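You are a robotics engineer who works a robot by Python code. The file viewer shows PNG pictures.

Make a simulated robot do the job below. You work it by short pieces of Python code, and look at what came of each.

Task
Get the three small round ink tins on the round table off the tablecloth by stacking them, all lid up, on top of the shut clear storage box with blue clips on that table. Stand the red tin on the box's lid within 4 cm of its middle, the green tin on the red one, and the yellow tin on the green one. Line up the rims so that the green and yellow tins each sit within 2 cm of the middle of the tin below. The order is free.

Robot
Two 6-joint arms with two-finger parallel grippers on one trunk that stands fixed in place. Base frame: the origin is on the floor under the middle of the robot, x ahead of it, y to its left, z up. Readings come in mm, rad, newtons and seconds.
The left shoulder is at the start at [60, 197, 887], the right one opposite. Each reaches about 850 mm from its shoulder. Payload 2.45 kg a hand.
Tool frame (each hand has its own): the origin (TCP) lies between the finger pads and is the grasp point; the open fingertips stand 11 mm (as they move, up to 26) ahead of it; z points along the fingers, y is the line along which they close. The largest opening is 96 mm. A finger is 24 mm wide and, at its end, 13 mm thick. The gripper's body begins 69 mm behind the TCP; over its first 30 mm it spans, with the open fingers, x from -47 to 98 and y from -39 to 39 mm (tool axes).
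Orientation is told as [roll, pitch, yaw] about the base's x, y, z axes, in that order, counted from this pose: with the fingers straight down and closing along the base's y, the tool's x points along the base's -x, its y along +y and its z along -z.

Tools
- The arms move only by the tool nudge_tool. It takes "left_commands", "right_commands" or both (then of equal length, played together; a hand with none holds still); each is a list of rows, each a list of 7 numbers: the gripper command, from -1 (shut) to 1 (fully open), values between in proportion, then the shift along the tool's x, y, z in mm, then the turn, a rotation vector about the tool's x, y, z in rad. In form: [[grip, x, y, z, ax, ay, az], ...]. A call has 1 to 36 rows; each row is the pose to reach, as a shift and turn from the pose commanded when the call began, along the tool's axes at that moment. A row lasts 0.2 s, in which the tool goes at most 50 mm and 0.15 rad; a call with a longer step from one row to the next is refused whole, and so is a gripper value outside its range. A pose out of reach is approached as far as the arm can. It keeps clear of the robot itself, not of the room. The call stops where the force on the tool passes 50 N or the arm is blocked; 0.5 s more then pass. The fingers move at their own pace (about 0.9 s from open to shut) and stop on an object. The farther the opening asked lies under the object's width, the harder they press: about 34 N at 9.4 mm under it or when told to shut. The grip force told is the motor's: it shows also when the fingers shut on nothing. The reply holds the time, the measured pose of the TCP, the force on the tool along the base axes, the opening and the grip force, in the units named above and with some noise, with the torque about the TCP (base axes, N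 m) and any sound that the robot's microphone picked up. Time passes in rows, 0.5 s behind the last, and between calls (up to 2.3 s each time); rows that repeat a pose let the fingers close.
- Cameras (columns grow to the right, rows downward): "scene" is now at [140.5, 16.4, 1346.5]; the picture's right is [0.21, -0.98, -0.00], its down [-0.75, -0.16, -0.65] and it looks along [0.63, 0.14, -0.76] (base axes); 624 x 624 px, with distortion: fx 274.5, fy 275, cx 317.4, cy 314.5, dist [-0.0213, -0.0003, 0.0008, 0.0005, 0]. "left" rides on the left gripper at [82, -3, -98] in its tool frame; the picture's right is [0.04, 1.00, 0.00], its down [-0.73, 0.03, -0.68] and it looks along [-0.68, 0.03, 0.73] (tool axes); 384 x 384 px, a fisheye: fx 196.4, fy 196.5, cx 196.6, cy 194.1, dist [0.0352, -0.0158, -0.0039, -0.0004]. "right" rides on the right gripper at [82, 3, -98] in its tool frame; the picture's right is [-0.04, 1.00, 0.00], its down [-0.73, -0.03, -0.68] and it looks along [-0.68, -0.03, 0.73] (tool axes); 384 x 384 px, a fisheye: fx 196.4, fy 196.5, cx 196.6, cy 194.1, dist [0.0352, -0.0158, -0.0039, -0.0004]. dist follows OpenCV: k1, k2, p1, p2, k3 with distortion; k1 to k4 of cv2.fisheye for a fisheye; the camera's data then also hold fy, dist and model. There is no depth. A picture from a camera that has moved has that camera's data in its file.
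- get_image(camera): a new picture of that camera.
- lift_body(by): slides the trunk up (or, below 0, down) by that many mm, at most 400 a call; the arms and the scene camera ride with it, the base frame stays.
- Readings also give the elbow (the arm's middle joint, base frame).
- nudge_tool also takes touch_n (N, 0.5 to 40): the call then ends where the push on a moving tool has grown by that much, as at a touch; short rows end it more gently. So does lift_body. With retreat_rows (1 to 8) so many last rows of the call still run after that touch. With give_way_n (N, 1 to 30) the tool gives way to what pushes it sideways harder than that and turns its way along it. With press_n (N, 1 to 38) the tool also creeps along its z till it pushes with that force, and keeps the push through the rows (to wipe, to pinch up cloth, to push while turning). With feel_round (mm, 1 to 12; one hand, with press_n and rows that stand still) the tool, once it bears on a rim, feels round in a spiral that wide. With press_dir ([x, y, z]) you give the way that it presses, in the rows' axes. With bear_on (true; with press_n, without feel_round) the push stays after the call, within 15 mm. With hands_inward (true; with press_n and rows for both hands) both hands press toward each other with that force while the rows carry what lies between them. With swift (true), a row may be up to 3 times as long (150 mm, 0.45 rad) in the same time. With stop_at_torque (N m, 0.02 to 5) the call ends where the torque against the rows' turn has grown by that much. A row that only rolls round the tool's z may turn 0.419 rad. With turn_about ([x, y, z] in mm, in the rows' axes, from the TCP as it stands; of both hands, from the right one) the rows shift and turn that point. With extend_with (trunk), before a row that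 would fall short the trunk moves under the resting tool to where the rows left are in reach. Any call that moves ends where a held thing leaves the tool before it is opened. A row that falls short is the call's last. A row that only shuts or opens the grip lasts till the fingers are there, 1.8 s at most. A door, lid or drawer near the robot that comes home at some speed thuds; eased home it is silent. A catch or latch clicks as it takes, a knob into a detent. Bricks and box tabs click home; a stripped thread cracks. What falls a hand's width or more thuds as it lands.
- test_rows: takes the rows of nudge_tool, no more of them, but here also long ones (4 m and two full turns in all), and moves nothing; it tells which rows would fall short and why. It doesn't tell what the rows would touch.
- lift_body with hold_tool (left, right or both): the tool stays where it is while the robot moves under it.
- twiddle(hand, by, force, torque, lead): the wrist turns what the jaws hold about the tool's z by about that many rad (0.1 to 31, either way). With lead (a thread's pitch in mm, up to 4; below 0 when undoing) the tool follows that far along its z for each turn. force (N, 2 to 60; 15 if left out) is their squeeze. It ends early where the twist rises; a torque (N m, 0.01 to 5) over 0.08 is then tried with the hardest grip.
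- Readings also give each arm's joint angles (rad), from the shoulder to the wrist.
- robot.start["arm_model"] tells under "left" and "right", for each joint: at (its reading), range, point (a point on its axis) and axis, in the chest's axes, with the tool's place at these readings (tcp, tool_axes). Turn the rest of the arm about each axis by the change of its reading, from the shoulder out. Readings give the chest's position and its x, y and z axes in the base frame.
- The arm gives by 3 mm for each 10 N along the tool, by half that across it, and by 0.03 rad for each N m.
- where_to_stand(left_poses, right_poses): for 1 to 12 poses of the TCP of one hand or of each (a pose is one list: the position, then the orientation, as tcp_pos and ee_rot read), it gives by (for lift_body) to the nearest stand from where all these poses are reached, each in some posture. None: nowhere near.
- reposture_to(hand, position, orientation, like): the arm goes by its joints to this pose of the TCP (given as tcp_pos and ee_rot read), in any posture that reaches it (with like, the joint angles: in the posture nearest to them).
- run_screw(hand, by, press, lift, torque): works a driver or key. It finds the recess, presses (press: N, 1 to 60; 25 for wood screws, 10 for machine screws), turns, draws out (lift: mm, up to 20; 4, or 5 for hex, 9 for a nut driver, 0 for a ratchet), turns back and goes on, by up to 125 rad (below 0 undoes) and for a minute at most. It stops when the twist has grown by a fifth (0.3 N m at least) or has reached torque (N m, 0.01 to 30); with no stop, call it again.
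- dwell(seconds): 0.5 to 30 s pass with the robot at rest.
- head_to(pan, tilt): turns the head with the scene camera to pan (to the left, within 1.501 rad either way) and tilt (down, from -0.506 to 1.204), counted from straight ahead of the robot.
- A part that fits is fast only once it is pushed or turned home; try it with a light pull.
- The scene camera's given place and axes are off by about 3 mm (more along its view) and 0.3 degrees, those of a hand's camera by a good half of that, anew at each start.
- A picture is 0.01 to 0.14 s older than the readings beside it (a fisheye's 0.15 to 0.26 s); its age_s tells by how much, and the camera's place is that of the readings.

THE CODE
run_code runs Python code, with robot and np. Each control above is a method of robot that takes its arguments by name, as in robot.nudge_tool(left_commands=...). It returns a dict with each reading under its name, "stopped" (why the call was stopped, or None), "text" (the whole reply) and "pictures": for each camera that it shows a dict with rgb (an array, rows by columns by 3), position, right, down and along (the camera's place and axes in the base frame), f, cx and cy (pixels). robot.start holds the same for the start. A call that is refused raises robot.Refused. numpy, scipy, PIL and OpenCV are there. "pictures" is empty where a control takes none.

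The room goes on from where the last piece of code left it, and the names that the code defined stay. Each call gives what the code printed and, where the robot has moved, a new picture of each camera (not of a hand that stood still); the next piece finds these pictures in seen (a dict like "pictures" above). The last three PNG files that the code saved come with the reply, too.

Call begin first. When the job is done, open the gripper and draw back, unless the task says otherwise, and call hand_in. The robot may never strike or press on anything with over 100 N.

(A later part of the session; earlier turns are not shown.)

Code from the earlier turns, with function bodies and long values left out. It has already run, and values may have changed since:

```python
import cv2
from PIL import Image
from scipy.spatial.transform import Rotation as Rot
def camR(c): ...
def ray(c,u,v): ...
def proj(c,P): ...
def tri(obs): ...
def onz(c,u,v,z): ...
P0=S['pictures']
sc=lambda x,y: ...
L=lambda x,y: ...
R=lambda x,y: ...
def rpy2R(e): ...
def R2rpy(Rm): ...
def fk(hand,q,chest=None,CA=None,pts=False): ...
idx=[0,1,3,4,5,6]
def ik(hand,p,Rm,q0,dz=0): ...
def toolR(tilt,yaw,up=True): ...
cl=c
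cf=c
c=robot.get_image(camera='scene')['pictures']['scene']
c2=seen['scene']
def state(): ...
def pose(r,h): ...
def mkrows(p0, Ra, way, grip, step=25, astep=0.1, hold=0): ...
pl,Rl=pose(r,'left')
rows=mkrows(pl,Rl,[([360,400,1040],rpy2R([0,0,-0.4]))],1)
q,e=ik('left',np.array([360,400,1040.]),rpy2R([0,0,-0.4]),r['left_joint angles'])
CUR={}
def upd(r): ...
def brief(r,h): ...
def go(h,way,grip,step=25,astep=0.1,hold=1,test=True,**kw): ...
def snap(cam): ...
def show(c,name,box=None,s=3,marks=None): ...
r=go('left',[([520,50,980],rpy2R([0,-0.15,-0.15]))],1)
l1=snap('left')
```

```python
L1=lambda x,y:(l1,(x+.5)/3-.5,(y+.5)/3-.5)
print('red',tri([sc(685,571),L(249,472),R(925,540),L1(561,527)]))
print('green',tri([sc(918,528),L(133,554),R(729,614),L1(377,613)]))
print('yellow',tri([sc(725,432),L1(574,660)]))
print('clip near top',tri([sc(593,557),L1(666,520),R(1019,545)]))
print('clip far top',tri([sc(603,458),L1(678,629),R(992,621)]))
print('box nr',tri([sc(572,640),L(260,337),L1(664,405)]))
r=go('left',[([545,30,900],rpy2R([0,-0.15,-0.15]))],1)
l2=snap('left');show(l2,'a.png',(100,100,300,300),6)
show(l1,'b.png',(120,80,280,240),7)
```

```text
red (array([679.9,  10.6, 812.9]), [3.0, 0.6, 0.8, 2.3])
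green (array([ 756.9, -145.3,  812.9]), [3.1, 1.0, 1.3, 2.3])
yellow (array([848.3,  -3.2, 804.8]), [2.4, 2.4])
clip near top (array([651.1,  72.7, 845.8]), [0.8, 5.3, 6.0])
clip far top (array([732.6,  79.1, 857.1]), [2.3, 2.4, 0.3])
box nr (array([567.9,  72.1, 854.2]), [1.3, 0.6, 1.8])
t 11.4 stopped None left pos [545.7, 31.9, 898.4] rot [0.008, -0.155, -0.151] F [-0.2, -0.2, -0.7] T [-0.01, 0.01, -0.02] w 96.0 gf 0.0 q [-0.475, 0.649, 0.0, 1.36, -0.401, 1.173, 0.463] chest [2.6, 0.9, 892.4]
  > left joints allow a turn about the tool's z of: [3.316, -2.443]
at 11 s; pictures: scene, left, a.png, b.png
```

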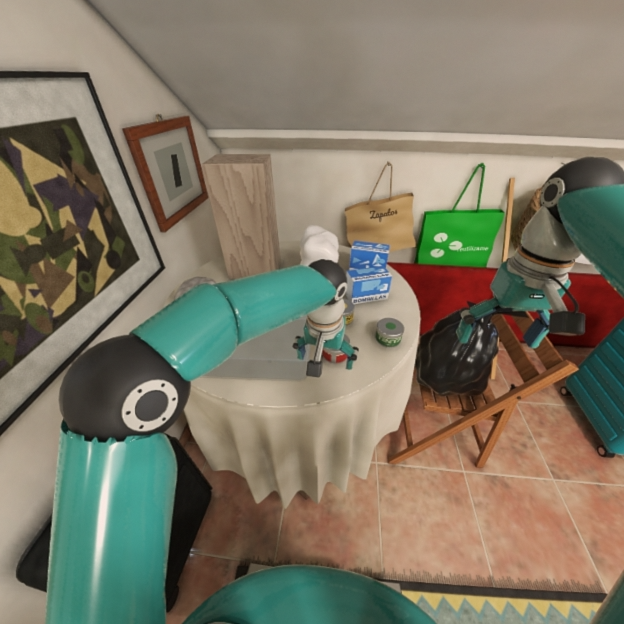

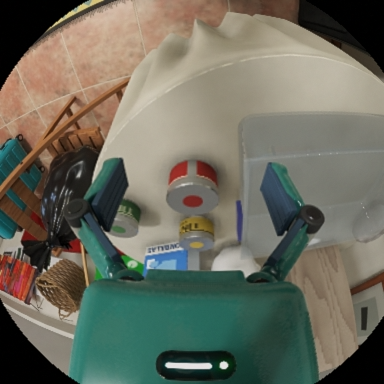

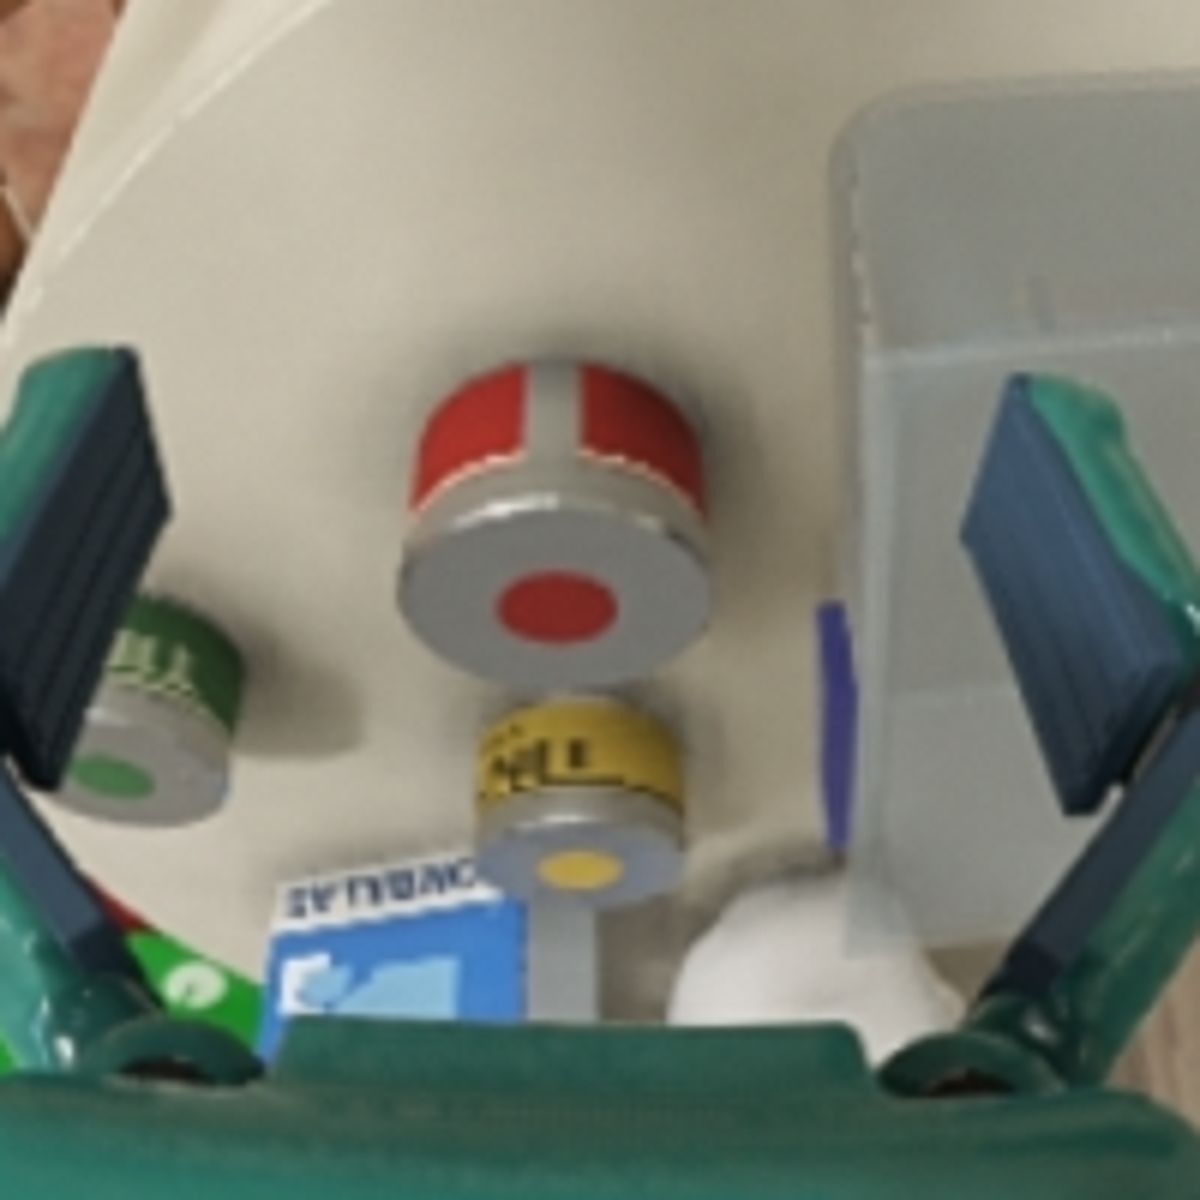

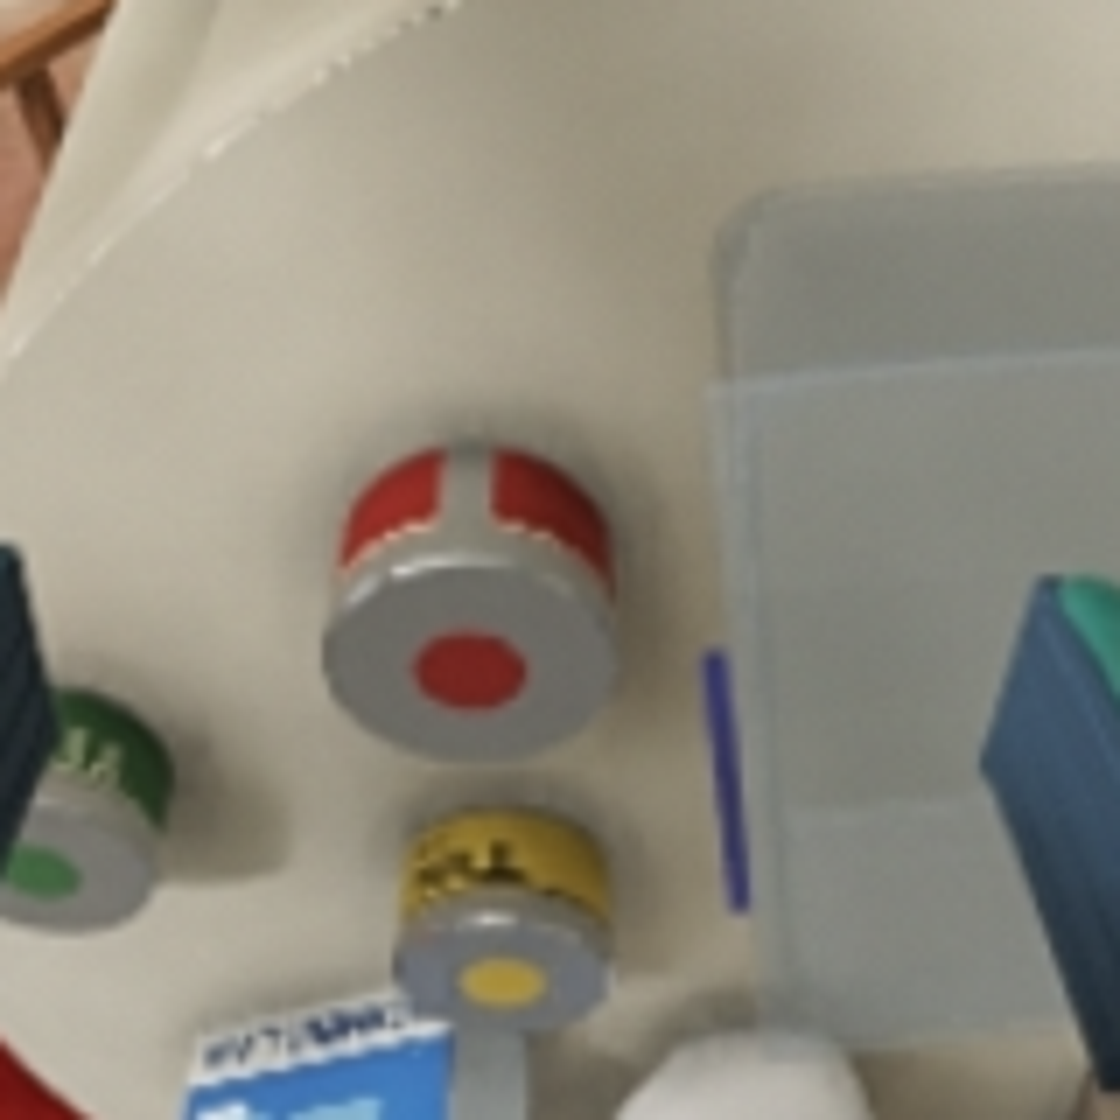

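```python
def crop(c,box,s): return lambda x,y:(c,box[0]+(x+.5)/s-.5,box[1]+(y+.5)/s-.5)
A=crop(l2,(100,100),6);B=crop(l1,(120,80),7)
print('red',tri([sc(685,571),L(249,472),R(925,540),B(470,672),A(557,607)]))
print('red hand only',tri([L(249,472),B(470,672),A(557,607)]))
print('green',tri([sc(918,528),L(133,554),R(729,614),B(40,872),A(113,776)]))
print('yellow',tri([sc(725,432),B(502,983),A(580,869)]))
for z in (810,813):
    print('red rim',onz(*A(398,590),z),onz(*A(714,592),z),onz(*A(557,686),z),onz(*A(557,508),z),onz(*B(323,660),z),onz(*B(617,660),z))
    print('yel rim',onz(*A(474,865),z),onz(*A(686,858),z),onz(*A(580,869),z))
print('red bottom near',tri([A(553,358),B(467,443),sc(669,656)]))
o,d=ray(*A(553,358));print('at x=643',o+d*(643-o[0])/d[0])
o,d=ray(*B(467,443));print('at x=643',o+d*(643-o[0])/d[0])
o,d=ray(*sc(669,656));print('at x=643',o+d*(643-o[0])/d[0])
print('clip near low',tri([A(830,603),B(713,652),sc(593,557)]))
print('clip far top',tri([A(838,852),B(740,912),sc(603,458)]))
print('box nr',tri([sc(572,640),L(260,337),B(706,386),A(858,372)]))
print('box fr',tri([sc(612,380),L(365,658),B(762,1057),A(845,957)]))
print('bulb box bottom',tri([sc(922,418),R(685,700),A(278,885),B(192,1033)]))
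print('bulb box bottom left',tri([sc(768,432),R(806,678)]))
```

```text
red (array([679.9,  10.5, 813. ]), [3.1, 0.5, 0.7, 1.8, 0.7])
red hand only (array([679.5,   9.9, 812.3]), [0.4, 0.9, 0.6])
green (array([ 757. , -145.4,  812.8]), [3.1, 1.0, 1.3, 2.0, 0.4])
yellow (array([842.8,  -2.4, 809.3]), [1.9, 2.0, 0.5])
red rim [672.3 -28.4 810. ] [681.6  48.1 810. ] [719.3   4.8 810. ] [646.7  14.  810. ] [671.7 -28.3 810. ] [679.9  48.6 810. ]
yel rim [835.1 -40.1 810. ] [837.3  35.7 810. ] [842.2  -2.6 810. ]
red rim [668.5 -27.2 813. ] [677.6  48.  813. ] [714.7   5.4 813. ] [643.3  14.5 813. ] [668.8 -27.3 813. ] [676.9  48.7 813. ]
yel rim [828.4 -38.7 813. ] [830.6  35.7 813. ] [835.4  -1.9 813. ]
red bottom near (array([627.6,  14.9, 783.3]), [1.2, 1.6, 2.8])
at x=643 [643.    12.84 763.92]
at x=643 [643.    12.13 759.75]
at x=643 [643.    13.76 769.55]
clip near low (array([663.6,  73.3, 828.9]), [0.2, 2.5, 2.7])
clip far top (array([735.8,  78.1, 855.8]), [1.5, 2.0, 2.4])
box nr (array([568.9,  71. , 853.6]), [1.4, 0.6, 2.4, 2.8])
box fr (array([818.5,  85.4, 858.6]), [3.9, 1.9, 3.0, 1.1])
bulb box bottom (array([ 949.7, -162.6,  764.8]), [5.8, 5.6, 3.0, 1.9])
bulb box bottom left (array([894.5, -37.1, 777.7]), [0.1, 0.1])
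at 11 s; pictures: none, as the robot has not moved
```

```python
print('wall bottom',onz(*A(830,180),762),onz(*B(712,260),762),onz(*sc(558,700),762))
print('bulb corners',onz(*sc(768,432),762),onz(*sc(922,418),762),onz(*R(806,678),762),onz(*R(685,700),762),onz(*sc(742,385),762))
r=go('left',[([500,40,1010],rpy2R([0,-0.15,-0.15])),([460,450,1010],rpy2R([0,-0.45,-0.7]))],1,step=30)
robot.head_to(pan=0.3,tilt=0.7)
s1=snap('scene');l3=snap('left')
show(s1,'a.png',(220,220,480,420),4);show(l3,'b.png')
```

```text
wall bottom [598.  80. 762.] [591.5  79.7 762. ] [594.9  82.4 762. ]
bulb corners [915.1 -38.6 762. ] [ 962.9 -167.1  762. ] [915.3 -28.1 762. ] [ 944.1 -162.7  762. ] [977. -12. 762.]
t 15.9 stopped None left pos [459.0, 451.5, 1013.0] rot [-0.001, -0.45, -0.704] F [-0.3, 0.6, -1.1] T [0.0, -0.01, -0.05] w 96.0 gf 0.0 q [0.525, 0.197, 0.0, 1.183, 0.131, 1.443, -1.286] chest [1.9, -0.1, 892.5]
  > left joints allow a turn about the tool's z of: [1.745, -4.189]
at 17 s; pictures: scene, left, a.png, b.png
```

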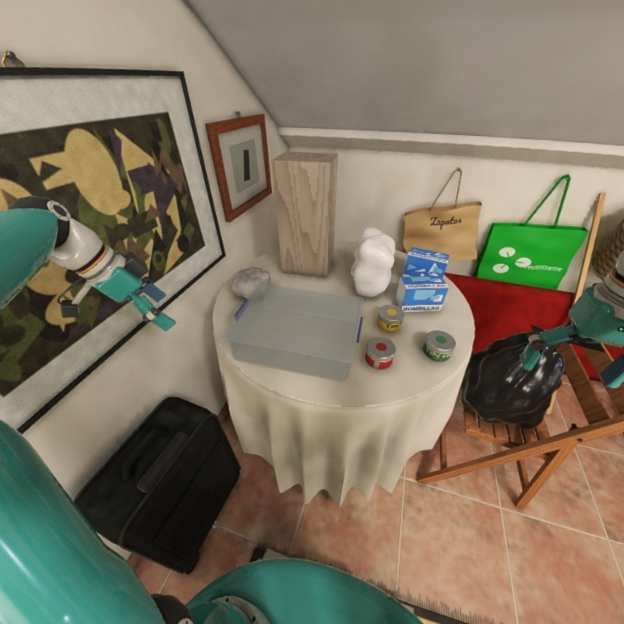

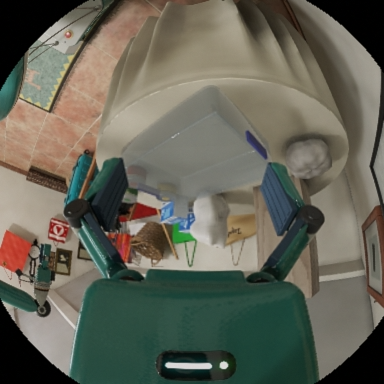

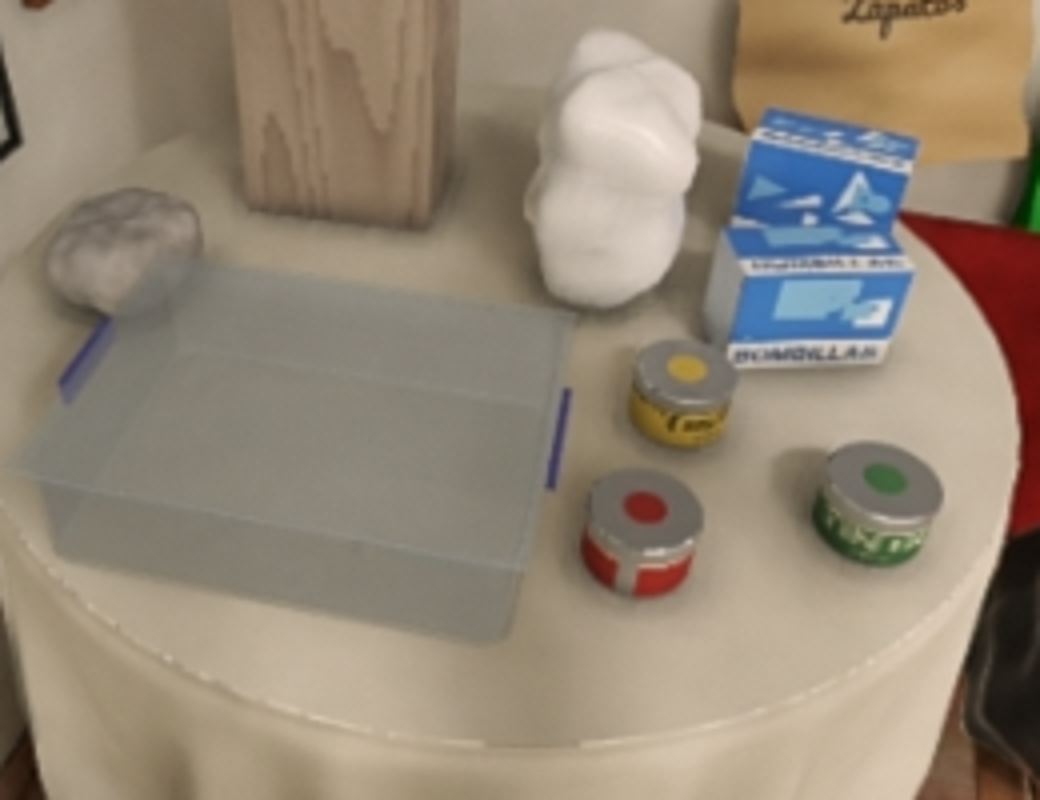

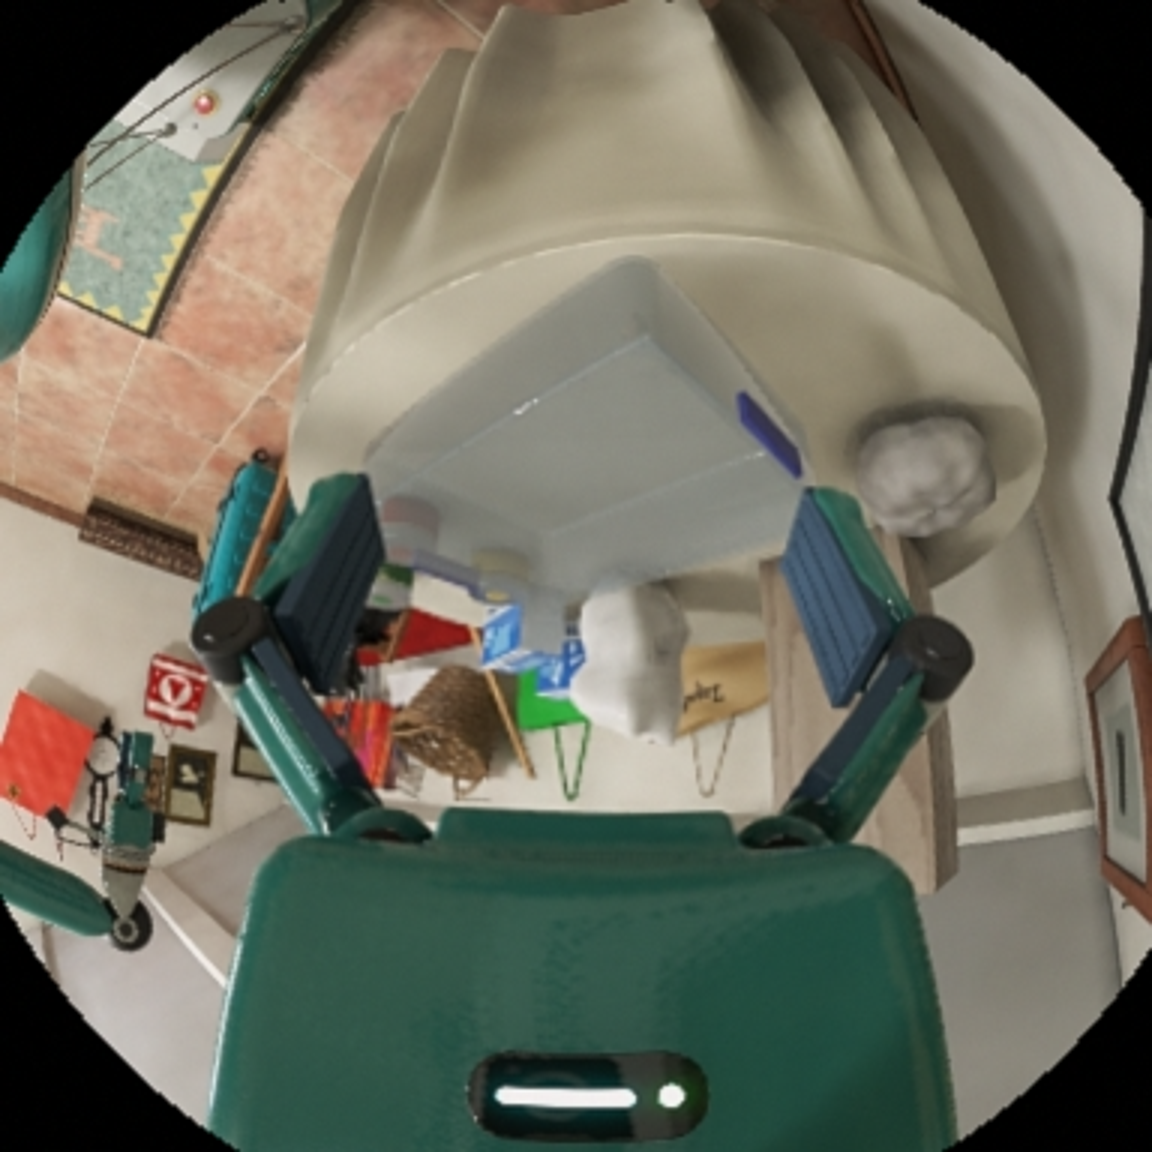

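```python
S1=crop(s1,(220,220),4);L3=crop(l3,(0,0),3)
print('nl',tri([S1(3,465),L3(647,334),L(911,319)]))
print('fl',tri([S1(168,254),L3(808,490)]))
print('nr',tri([S1(525,569),L(260,337),B(706,386),A(858,372)]))
print('fr',tri([S1(578,314),L(365,658),B(762,1057),A(845,957)]))
cs=np.array([onz(*S1(*p),857) for p in [(3,465),(168,254),(578,314),(525,569)]]);print(cs,cs.mean(0))
print('wall',onz(*L3(640,256),762))
seeds={'++':[0,0.9,0,1.2,1.5,.4,1.3],'--':[0,0.9,0,1.2,-1.5,-.4,-1.8],'+-':[0,.9,0,1.2,1.5,-.4,1.5],'-+':[0,.9,0,1.2,-1.5,.4,-1.6]}
for nm,p,dz,tilts,yaws in [('red',[680,11,790],0,[52,58],[40,48]),('redpre',[610,-60,900],0,[52,58],[40,48]),('green',[757,-145,790],0,[52,58],[20,30]),('yellow',[840,-1,790],0,[62,66],[0,26,30]),('box',[685,248,885],80,[52,58,64],[20,50]),('box3',[685,248,1020],150,[62,66],[20,50])]:
    for t in tilts:
        for y in yaws:
            out=[]
            for k,s in seeds.items():
                q,e=ik('right',np.array(p),toolR(t,y),s,dz)
                if e<1 and str(q[idx]) not in out: out.append(str(q[idx]))
            print(nm,t,y,*out)
```

```text
nl (array([548.2, 413.9, 855.9]), [5.6, 3.2, 3.2])
fl (array([797.5, 418.2, 841.3]), [19.5, 19.5])
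nr (array([568.7,  71.7, 854.8]), [3.4, 0.6, 2.9, 3.2])
fr (array([818.9,  85.2, 858.3]), [3.5, 1.9, 2.9, 1.0])
[[554.5 416.5 857. ]
 [808.4 422.  857. ]
 [826.1  87.2 857. ]
 [569.6  74.4 857. ]] [689.65 250.03 857.  ]
wall [563.1 402.9 762. ]
red 52 40 [-0.21  0.87  1.53  1.31  0.14  1.27] [-0.21  0.87  1.53 -1.83 -0.14 -1.87]
red 52 48 [-0.17  0.89  1.46  1.01  0.29  1.46] [-0.17  0.89  1.46 -2.14 -0.29 -1.68]
red 58 40 [-0.18  0.87  1.6   2.08  0.24  0.48] [-0.18  0.87  1.6  -1.06 -0.24 -2.66]
red 58 48 [-0.14  0.89  1.52  1.51  0.33  0.94] [-0.14  0.89  1.52 -1.63 -0.33 -2.2 ]
redpre 52 40 [-0.17  0.46  1.8   0.72  0.24  1.85] [-0.18  0.46  1.8  -2.42 -0.24 -1.29]
redpre 52 48 [-0.13  0.48  1.73  0.75  0.4   1.71] [-0.13  0.48  1.73 -2.39 -0.4  -1.43]
redpre 58 40 [-0.14  0.45  1.87  1.44  0.24  1.1 ] [-0.14  0.45  1.87 -1.7  -0.24 -2.04]
redpre 58 48 [-0.1   0.48  1.79  1.16  0.4   1.29] [-0.1   0.48  1.79 -1.98 -0.4  -1.86]
green 52 20 [-0.01  0.9   1.31  0.35  0.1   2.32] [-0.01  0.9   1.32 -2.8  -0.1  -0.82]
green 52 30 [0.04 0.92 1.22 0.67 0.3  1.86] [ 0.04  0.92  1.22 -2.47 -0.3  -1.28]
green 58 20 [0.01 0.89 1.4  2.19 0.12 0.46] [ 0.01  0.89  1.4  -0.96 -0.12 -2.68]
green 58 30 [0.06 0.91 1.3  1.27 0.28 1.26] [ 0.06  0.91  1.3  -1.87 -0.28 -1.88]
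yellow 62 0 [-0.31  1.42  0.54  1.82 -0.45  1.13] [-0.31  1.42  0.54 -1.32  0.45 -2.01]
yellow 62 26 [-0.17  1.35  0.58  0.25  0.26  2.47] [-0.17  1.35  0.59 -2.86 -0.25 -0.7 ]
yellow 62 30 [-0.15  1.39  0.49  0.39  0.36  2.29] [-0.15  1.39  0.49 -2.75 -0.36 -0.85]
yellow 66 0 [-0.3   1.39  0.65  1.48 -0.42  1.48] [-0.3   1.39  0.65 -1.66  0.42 -1.66]
yellow 66 26 [-0.16  1.33  0.69  0.76  0.15  1.96] [-0.16  1.33  0.69 -2.39 -0.15 -1.18]
yellow 66 30 [-0.14  1.35  0.62  0.77  0.25  1.91] [-0.14  1.35  0.62 -2.37 -0.25 -1.23]
box 52 20 [-0.69  1.36  0.75  2.12 -0.54  0.96] [-0.69  1.36  0.75 -1.02  0.54 -2.18]
box 52 50 [-0.54  1.31  0.76  0.11  0.4   2.62]
box 58 20 [-0.69  1.32  0.9   1.72 -0.46  1.36] [-0.69  1.32  0.9  -1.42  0.46 -1.78]
box 58 50 [-0.53  1.27  0.91  0.46  0.22  2.27] [-0.53  1.27  0.91 -2.69 -0.22 -0.87]
box 64 20 [-0.69  1.31  1.01  1.29 -0.46  1.78] [-0.69  1.31  1.01 -1.85  0.46 -1.36]
box 64 50 [-0.51  1.25  1.01  1.47  0.15  1.25] [-0.51  1.25  1.01 -1.68 -0.15 -1.89]
box3 62 20 [-0.72  1.23  0.92  1.72 -0.47  1.34] [-0.72  1.23  0.92 -1.42  0.47 -1.8 ]
box3 62 50 [-0.55  1.18  0.93  0.48  0.23  2.27] [-0.55  1.18  0.93 -2.66 -0.23 -0.87]
box3 66 20 [-0.71  1.22  1.    1.44 -0.47  1.62] [-0.71  1.22  1.   -1.7   0.47 -1.52]
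box3 66 50 [-0.54  1.16  1.    1.05  0.17  1.7 ] [-0.54  1.16  1.   -2.1  -0.17 -1.44]
at 17 s; pictures: none, as the robot has not moved
```

```python
Rr=toolR(58,48)
pp=np.array([570,-120,1010.])
q,e=ik('right',pp,Rr,seeds['++']);print(q,e,fk('right',q,pts=True)[2])
r=upd(robot.reposture_to(hand='right',position=list(pp),orientation=[float(x) for x in R2rpy(Rr)],like=[float(x) for x in q]));brief(r,'right')
r1=snap('right');show(r1,'a.png')
```

```text
[-0.06  0.22  0.    1.73  0.7   0.62  1.78] 3.915188166599406e-12 [[  59.35 -142.02  738.61]
 [  59.37 -196.3   887.11]
 [  81.08 -228.72  979.74]
 [ 166.43 -299.76 1189.14]
 [ 264.17 -294.14 1190.66]
 [ 444.25 -259.7  1127.38]
 [ 483.97 -215.55 1090.33]]
t 20.2 stopped None right pos [569.2, -118.9, 1009.7] rot [-0.004, 1.008, -2.308] F [-0.5, 0.2, -0.1] T [-0.02, -0.01, -0.01] w 95.9 gf 0.0 q [-0.059, 0.211, 0.0, 1.752, 0.712, 0.611, 1.766] chest [2.1, -0.2, 892.5]
at 20 s; pictures: scene, right, a.png
```

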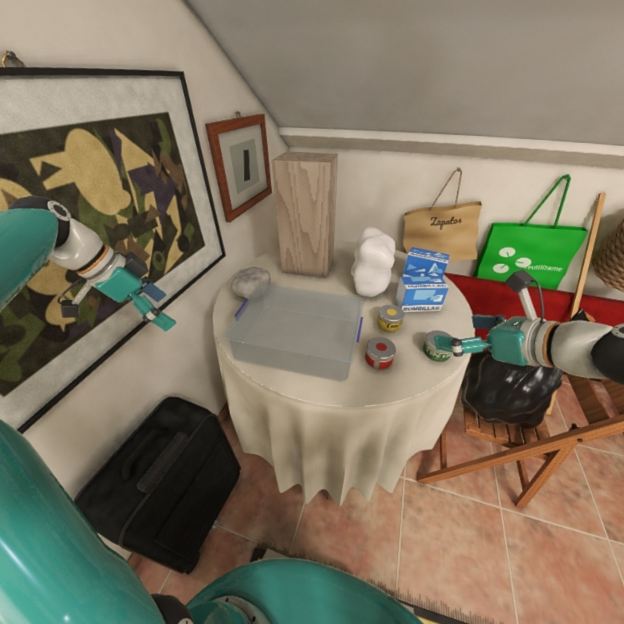

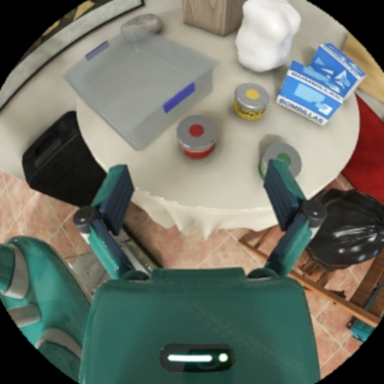

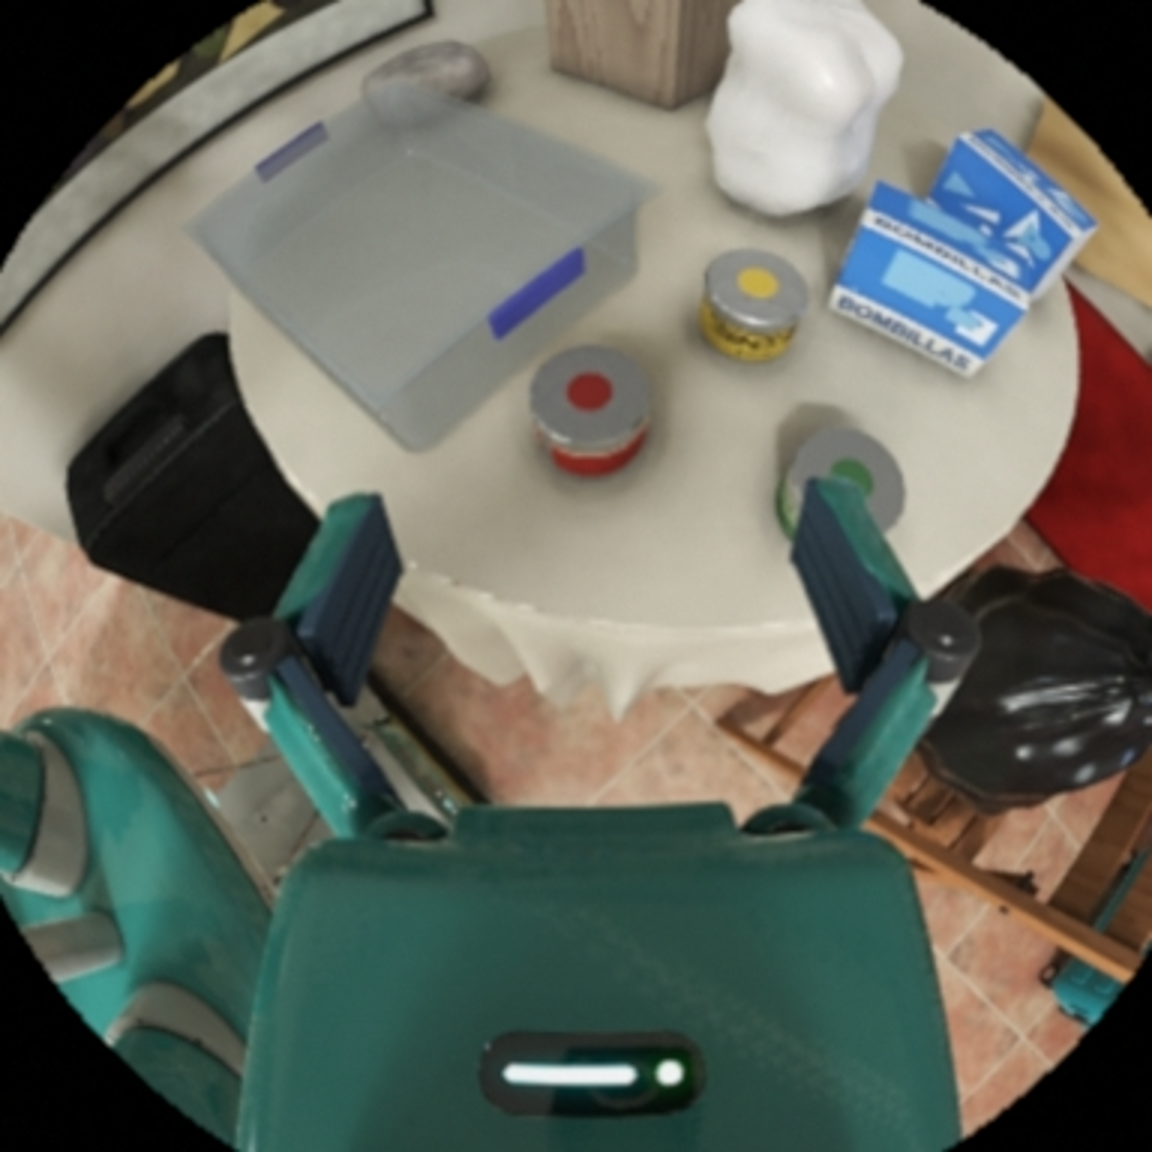

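```python
R1=crop(r1,(0,0),3)
print('nl',tri([S1(3,465),L3(647,334),L(911,319),R1(186,229)]))
print('fl',tri([S1(168,254),R1(396,83)]))
print('fr',tri([S1(578,314),L(365,658),B(762,1057),A(845,957),R1(661,187)]))
def dot(c,P,rad=19):
    # centroid of the coloured dot on a lid, found in a top-down warp of the plane z=P[2]
    g=np.arange(-32,32.01,0.5);X,Y=np.meshgrid(g,g)
    uv=proj(c,np.stack([P[0]+X.ravel(),P[1]+Y.ravel(),np.full(X.size,P[2])],1)).astype(np.float32)
    w=cv2.remap(c['rgb'],uv[:,0].reshape(X.shape),uv[:,1].reshape(X.shape),cv2.INTER_LINEAR).astype(float)
    sat=w.max(2)-w.min(2)
    cx=cy=0
    for i in range(4):
        m=np.hypot(X-cx,Y-cy)<rad+2
        th=(np.percentile(sat[m],90)+np.percentile(sat[m],10))/2
        k=m&(sat>th);cx,cy=X[k].mean(),Y[k].mean()
    Q=np.array([P[0]+cx,P[1]+cy,P[2]]);u,v=proj(c,Q)[0]
    return Q,(c,u,v),np.sqrt(k.sum()*.25/np.pi)
red=np.array([679.8,10.2,812]);green=np.array([757,-145.4,812]);yellow=np.array([839,-2,812.])
for nm,P in [('red',red),('yellow',yellow)]:
    obs=[]
    for c in [P0['scene'],s1,l1,l2,r1]:
        Q,o,rr=dot(c,P);obs.append(o);print(nm,Q,round(rr,1))
    print(tri(obs))
gp=np.array([680,10.3,789.])
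r=go('right',[(gp-110*Rr[:,2],Rr)],1,hold=2)
r2=snap('right');show(r2,'a.png');print(dot(r2,red)[0::2])
```

```text
nl (array([549.8, 414.1, 852.7]), [6.7, 2.1, 3.4, 3.0])
fl (array([801.5, 418.3, 858.6]), [2.9, 2.9])
fr (array([820.6,  85.2, 857.7]), [3.1, 2.4, 3.3, 1.1, 1.6])
red [684.66  11.79 812.  ] 13.8
red [684.21  11.99 812.  ] 13.7
red [678.39   9.78 812.  ] 14.2
red [681.61   9.31 812.  ] 14.4
red [680.63  11.92 812.  ] 14.1
(array([679.6,  10.8, 814.4]), [2.0, 2.1, 2.8, 1.4, 0.2])
yellow [842.99  -0.57 812.  ] 13.8
yellow [842.79  -0.34 812.  ] 13.9
yellow [834.93  -2.07 812.  ] 13.9
yellow [838.64  -2.37 812.  ] 14.0
yellow [838.84   0.2  812.  ] 14.2
(array([838.2,  -1.1, 813.2]), [2.0, 2.2, 3.0, 1.5, 0.8])
t 22.4 stopped None right pos [618.6, -61.5, 851.9] rot [0.001, 1.016, -2.302] F [-0.8, -0.9, -0.8] T [0.0, 0.02, -0.01] w 95.9 gf 0.0 q [-0.052, 0.578, 0.0, 1.827, 1.47, 0.394, 0.913] chest [2.0, -0.2, 892.5]
  > right joints allow a turn about the tool's z of: [2.094, -3.84]
(array([682.65,  10.05, 812.  ]), np.float64(14.75007821018658))
at 22 s; pictures: scene, right, a.png
```

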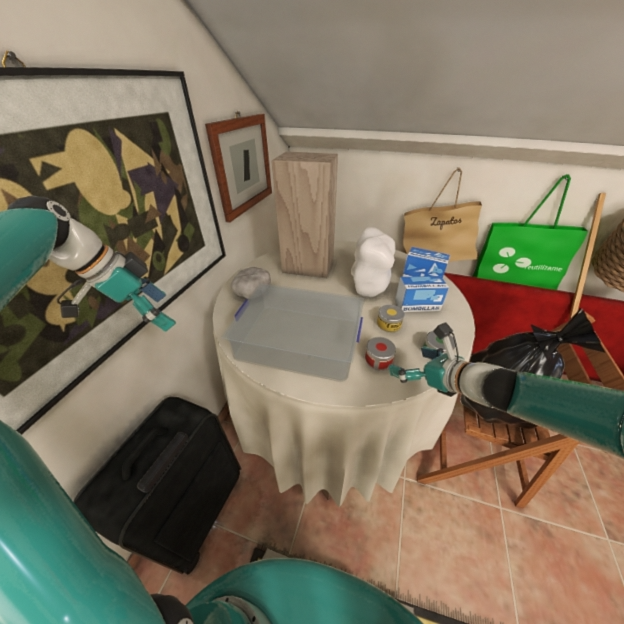

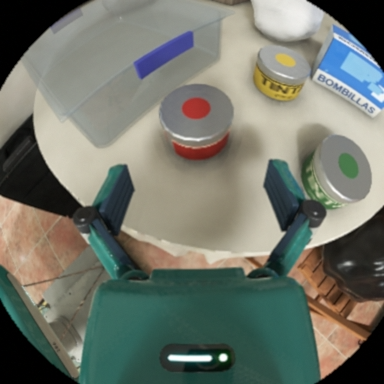

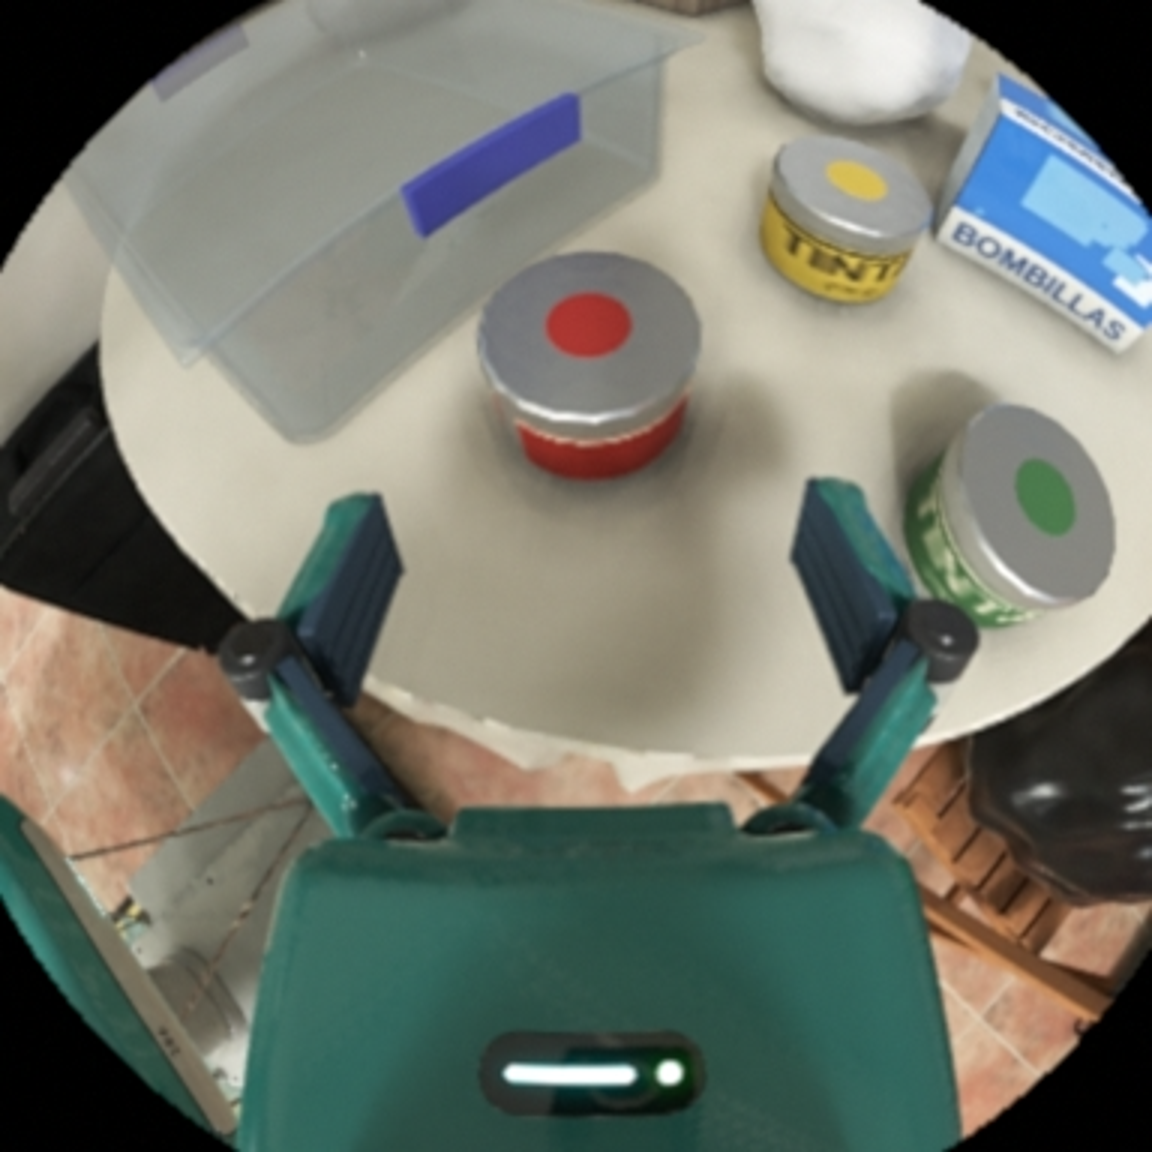

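```python
r=upd(robot.dwell(seconds=0.5));brief(r,'right')
gp=np.array([680.5,9.8,790.])
r=go('right',[(gp-55*Rr[:,2],Rr)],1,step=12,hold=3)
print('aim',gp-55*Rr[:,2])
r3=snap('right');show(r3,'a.png')
red[2]=814
obs=[dot(c,red)[1] for c in [r1,r2,r3]];print(tri(obs));print(dot(r3,red)[0::2])
obs=[dot(c,red)[1] for c in [s1,l1,l2,r1,r2,r3]];print(tri(obs))
R2=crop(r2,(0,0),3)
o,d=ray(*R2(590,479));print('near bottom',[ (o+d*(z-o[2])/d[2], np.linalg.norm((o+d*(z-o[2])/d[2])[:2]-gp[:2])) for z in (760,763,766,769)])
print('rim',[np.linalg.norm(onz(*R2(*p),813)[:2]-dot(r2,red)[0][:2]) for p in [(477,335),(702,330),(590,252)]])
```

```text
t 22.9 stopped None right pos [618.9, -61.5, 851.7] rot [0.001, 1.016, -2.302] F [0.6, -0.9, 0.1] T [0.04, -0.02, 0.01] w 95.9 gf 0.0 q [-0.052, 0.578, 0.0, 1.827, 1.468, 0.394, 0.915] chest [2.3, -0.2, 892.5]
t 24.8 stopped None right pos [650.7, -24.3, 815.2] rot [-0.001, 1.016, -2.303] F [-0.4, 0.1, 0.2] T [0.01, 0.0, -0.02] w 95.9 gf 0.0 q [-0.096, 0.745, 0.0, 1.696, 1.588, 0.365, 0.822] chest [2.7, -0.1, 892.0]
  > right joints allow a turn about the tool's z of: [2.094, -3.84]
aim [649.29 -24.86 819.15]
(array([680.5,   8.7, 814.7]), [1.9, 0.8, 1.2])
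(array([681.07,   7.83, 814.  ]), np.float64(14.250673927406327))
(array([681.6,  10.3, 812. ]), [2.6, 2.4, 1.0, 1.8, 1.0, 1.3])
near bottom [(array([657.59, -15.23, 760.  ]), np.float64(33.933481500661415)), (array([656.68, -16.35, 763.  ]), np.float64(35.367799473993905)), (array([655.78, -17.46, 766.  ]), np.float64(36.80230288021979)), (array([654.87, -18.57, 769.  ]), np.float64(38.236970849167854))]
rim [np.float64(38.36000048612369), np.float64(39.13965186532446), np.float64(37.57254046420035)]
at 25 s; pictures: scene, right, a.png
```

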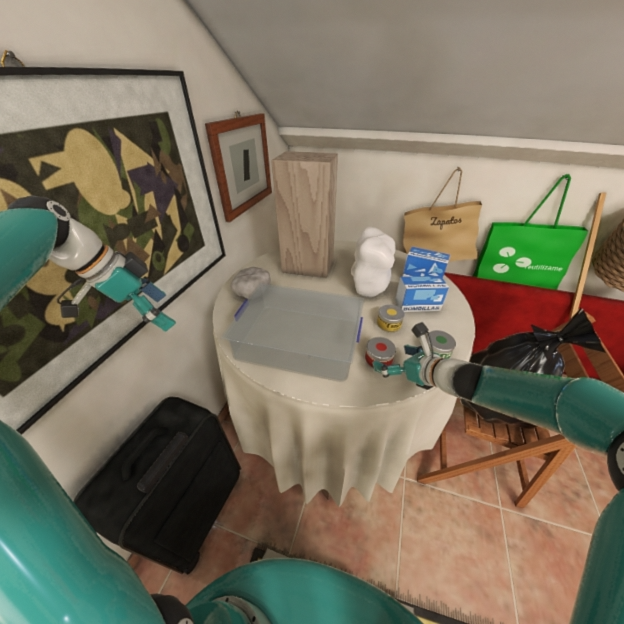

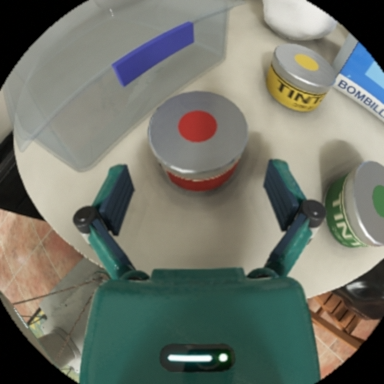

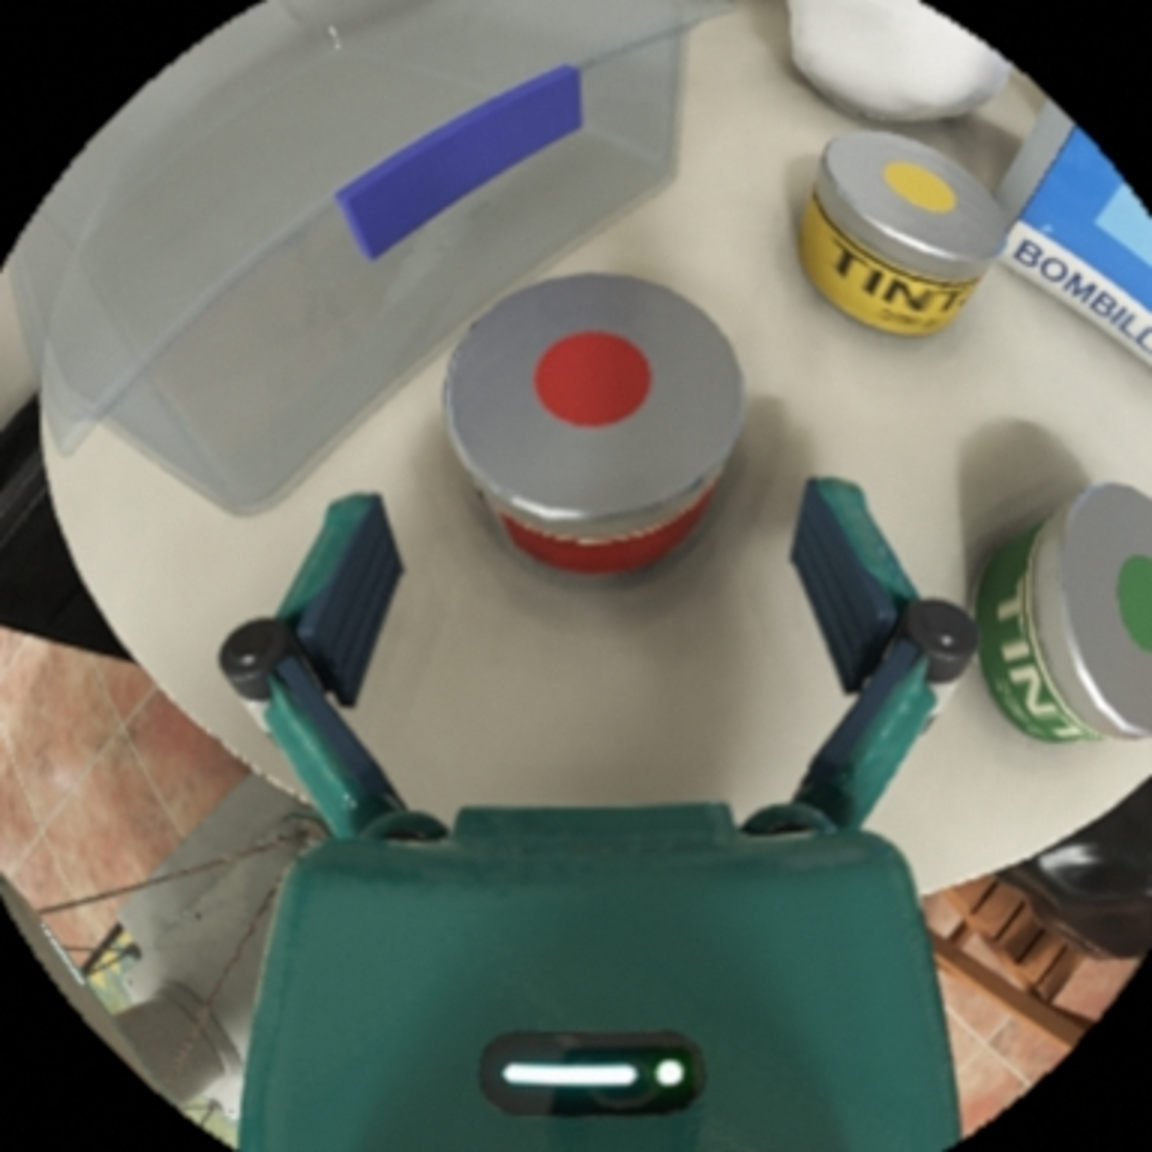

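```python
gp=np.array([681.2,8.8,792.])
r=go('right',[(gp,Rr)],1,step=6,hold=2,touch_n=5)
r4=snap('right');show(r4,'a.png');Q=dot(r4,red)[0];print(Q)
p,Ra=pose(CUR,'right');print('tin in tool frame',Ra.T@(Q-p), 'horizontal offset',Q[:2]-p[:2])
show(snap('scene'),'b.png',(320,290,480,410),6)
```

```text
t 27.4 stopped None right pos [681.8, 10.0, 791.8] rot [0.001, 1.013, -2.301] F [-0.3, -0.4, -0.7] T [-0.04, -0.01, -0.02] w 95.9 gf 0.0 q [-0.14, 0.885, 0.0, 1.531, 1.552, 0.337, 0.894] chest [2.6, -0.1, 892.0]
  > right joints allow a turn about the tool's z of: [2.094, -3.84]
[683.18   8.74 814.  ]
tin in tool frame [ 18.83   1.88 -11.76] horizontal offset [ 1.38 -1.26]
at 27 s; pictures: scene, right, a.png, b.png
```

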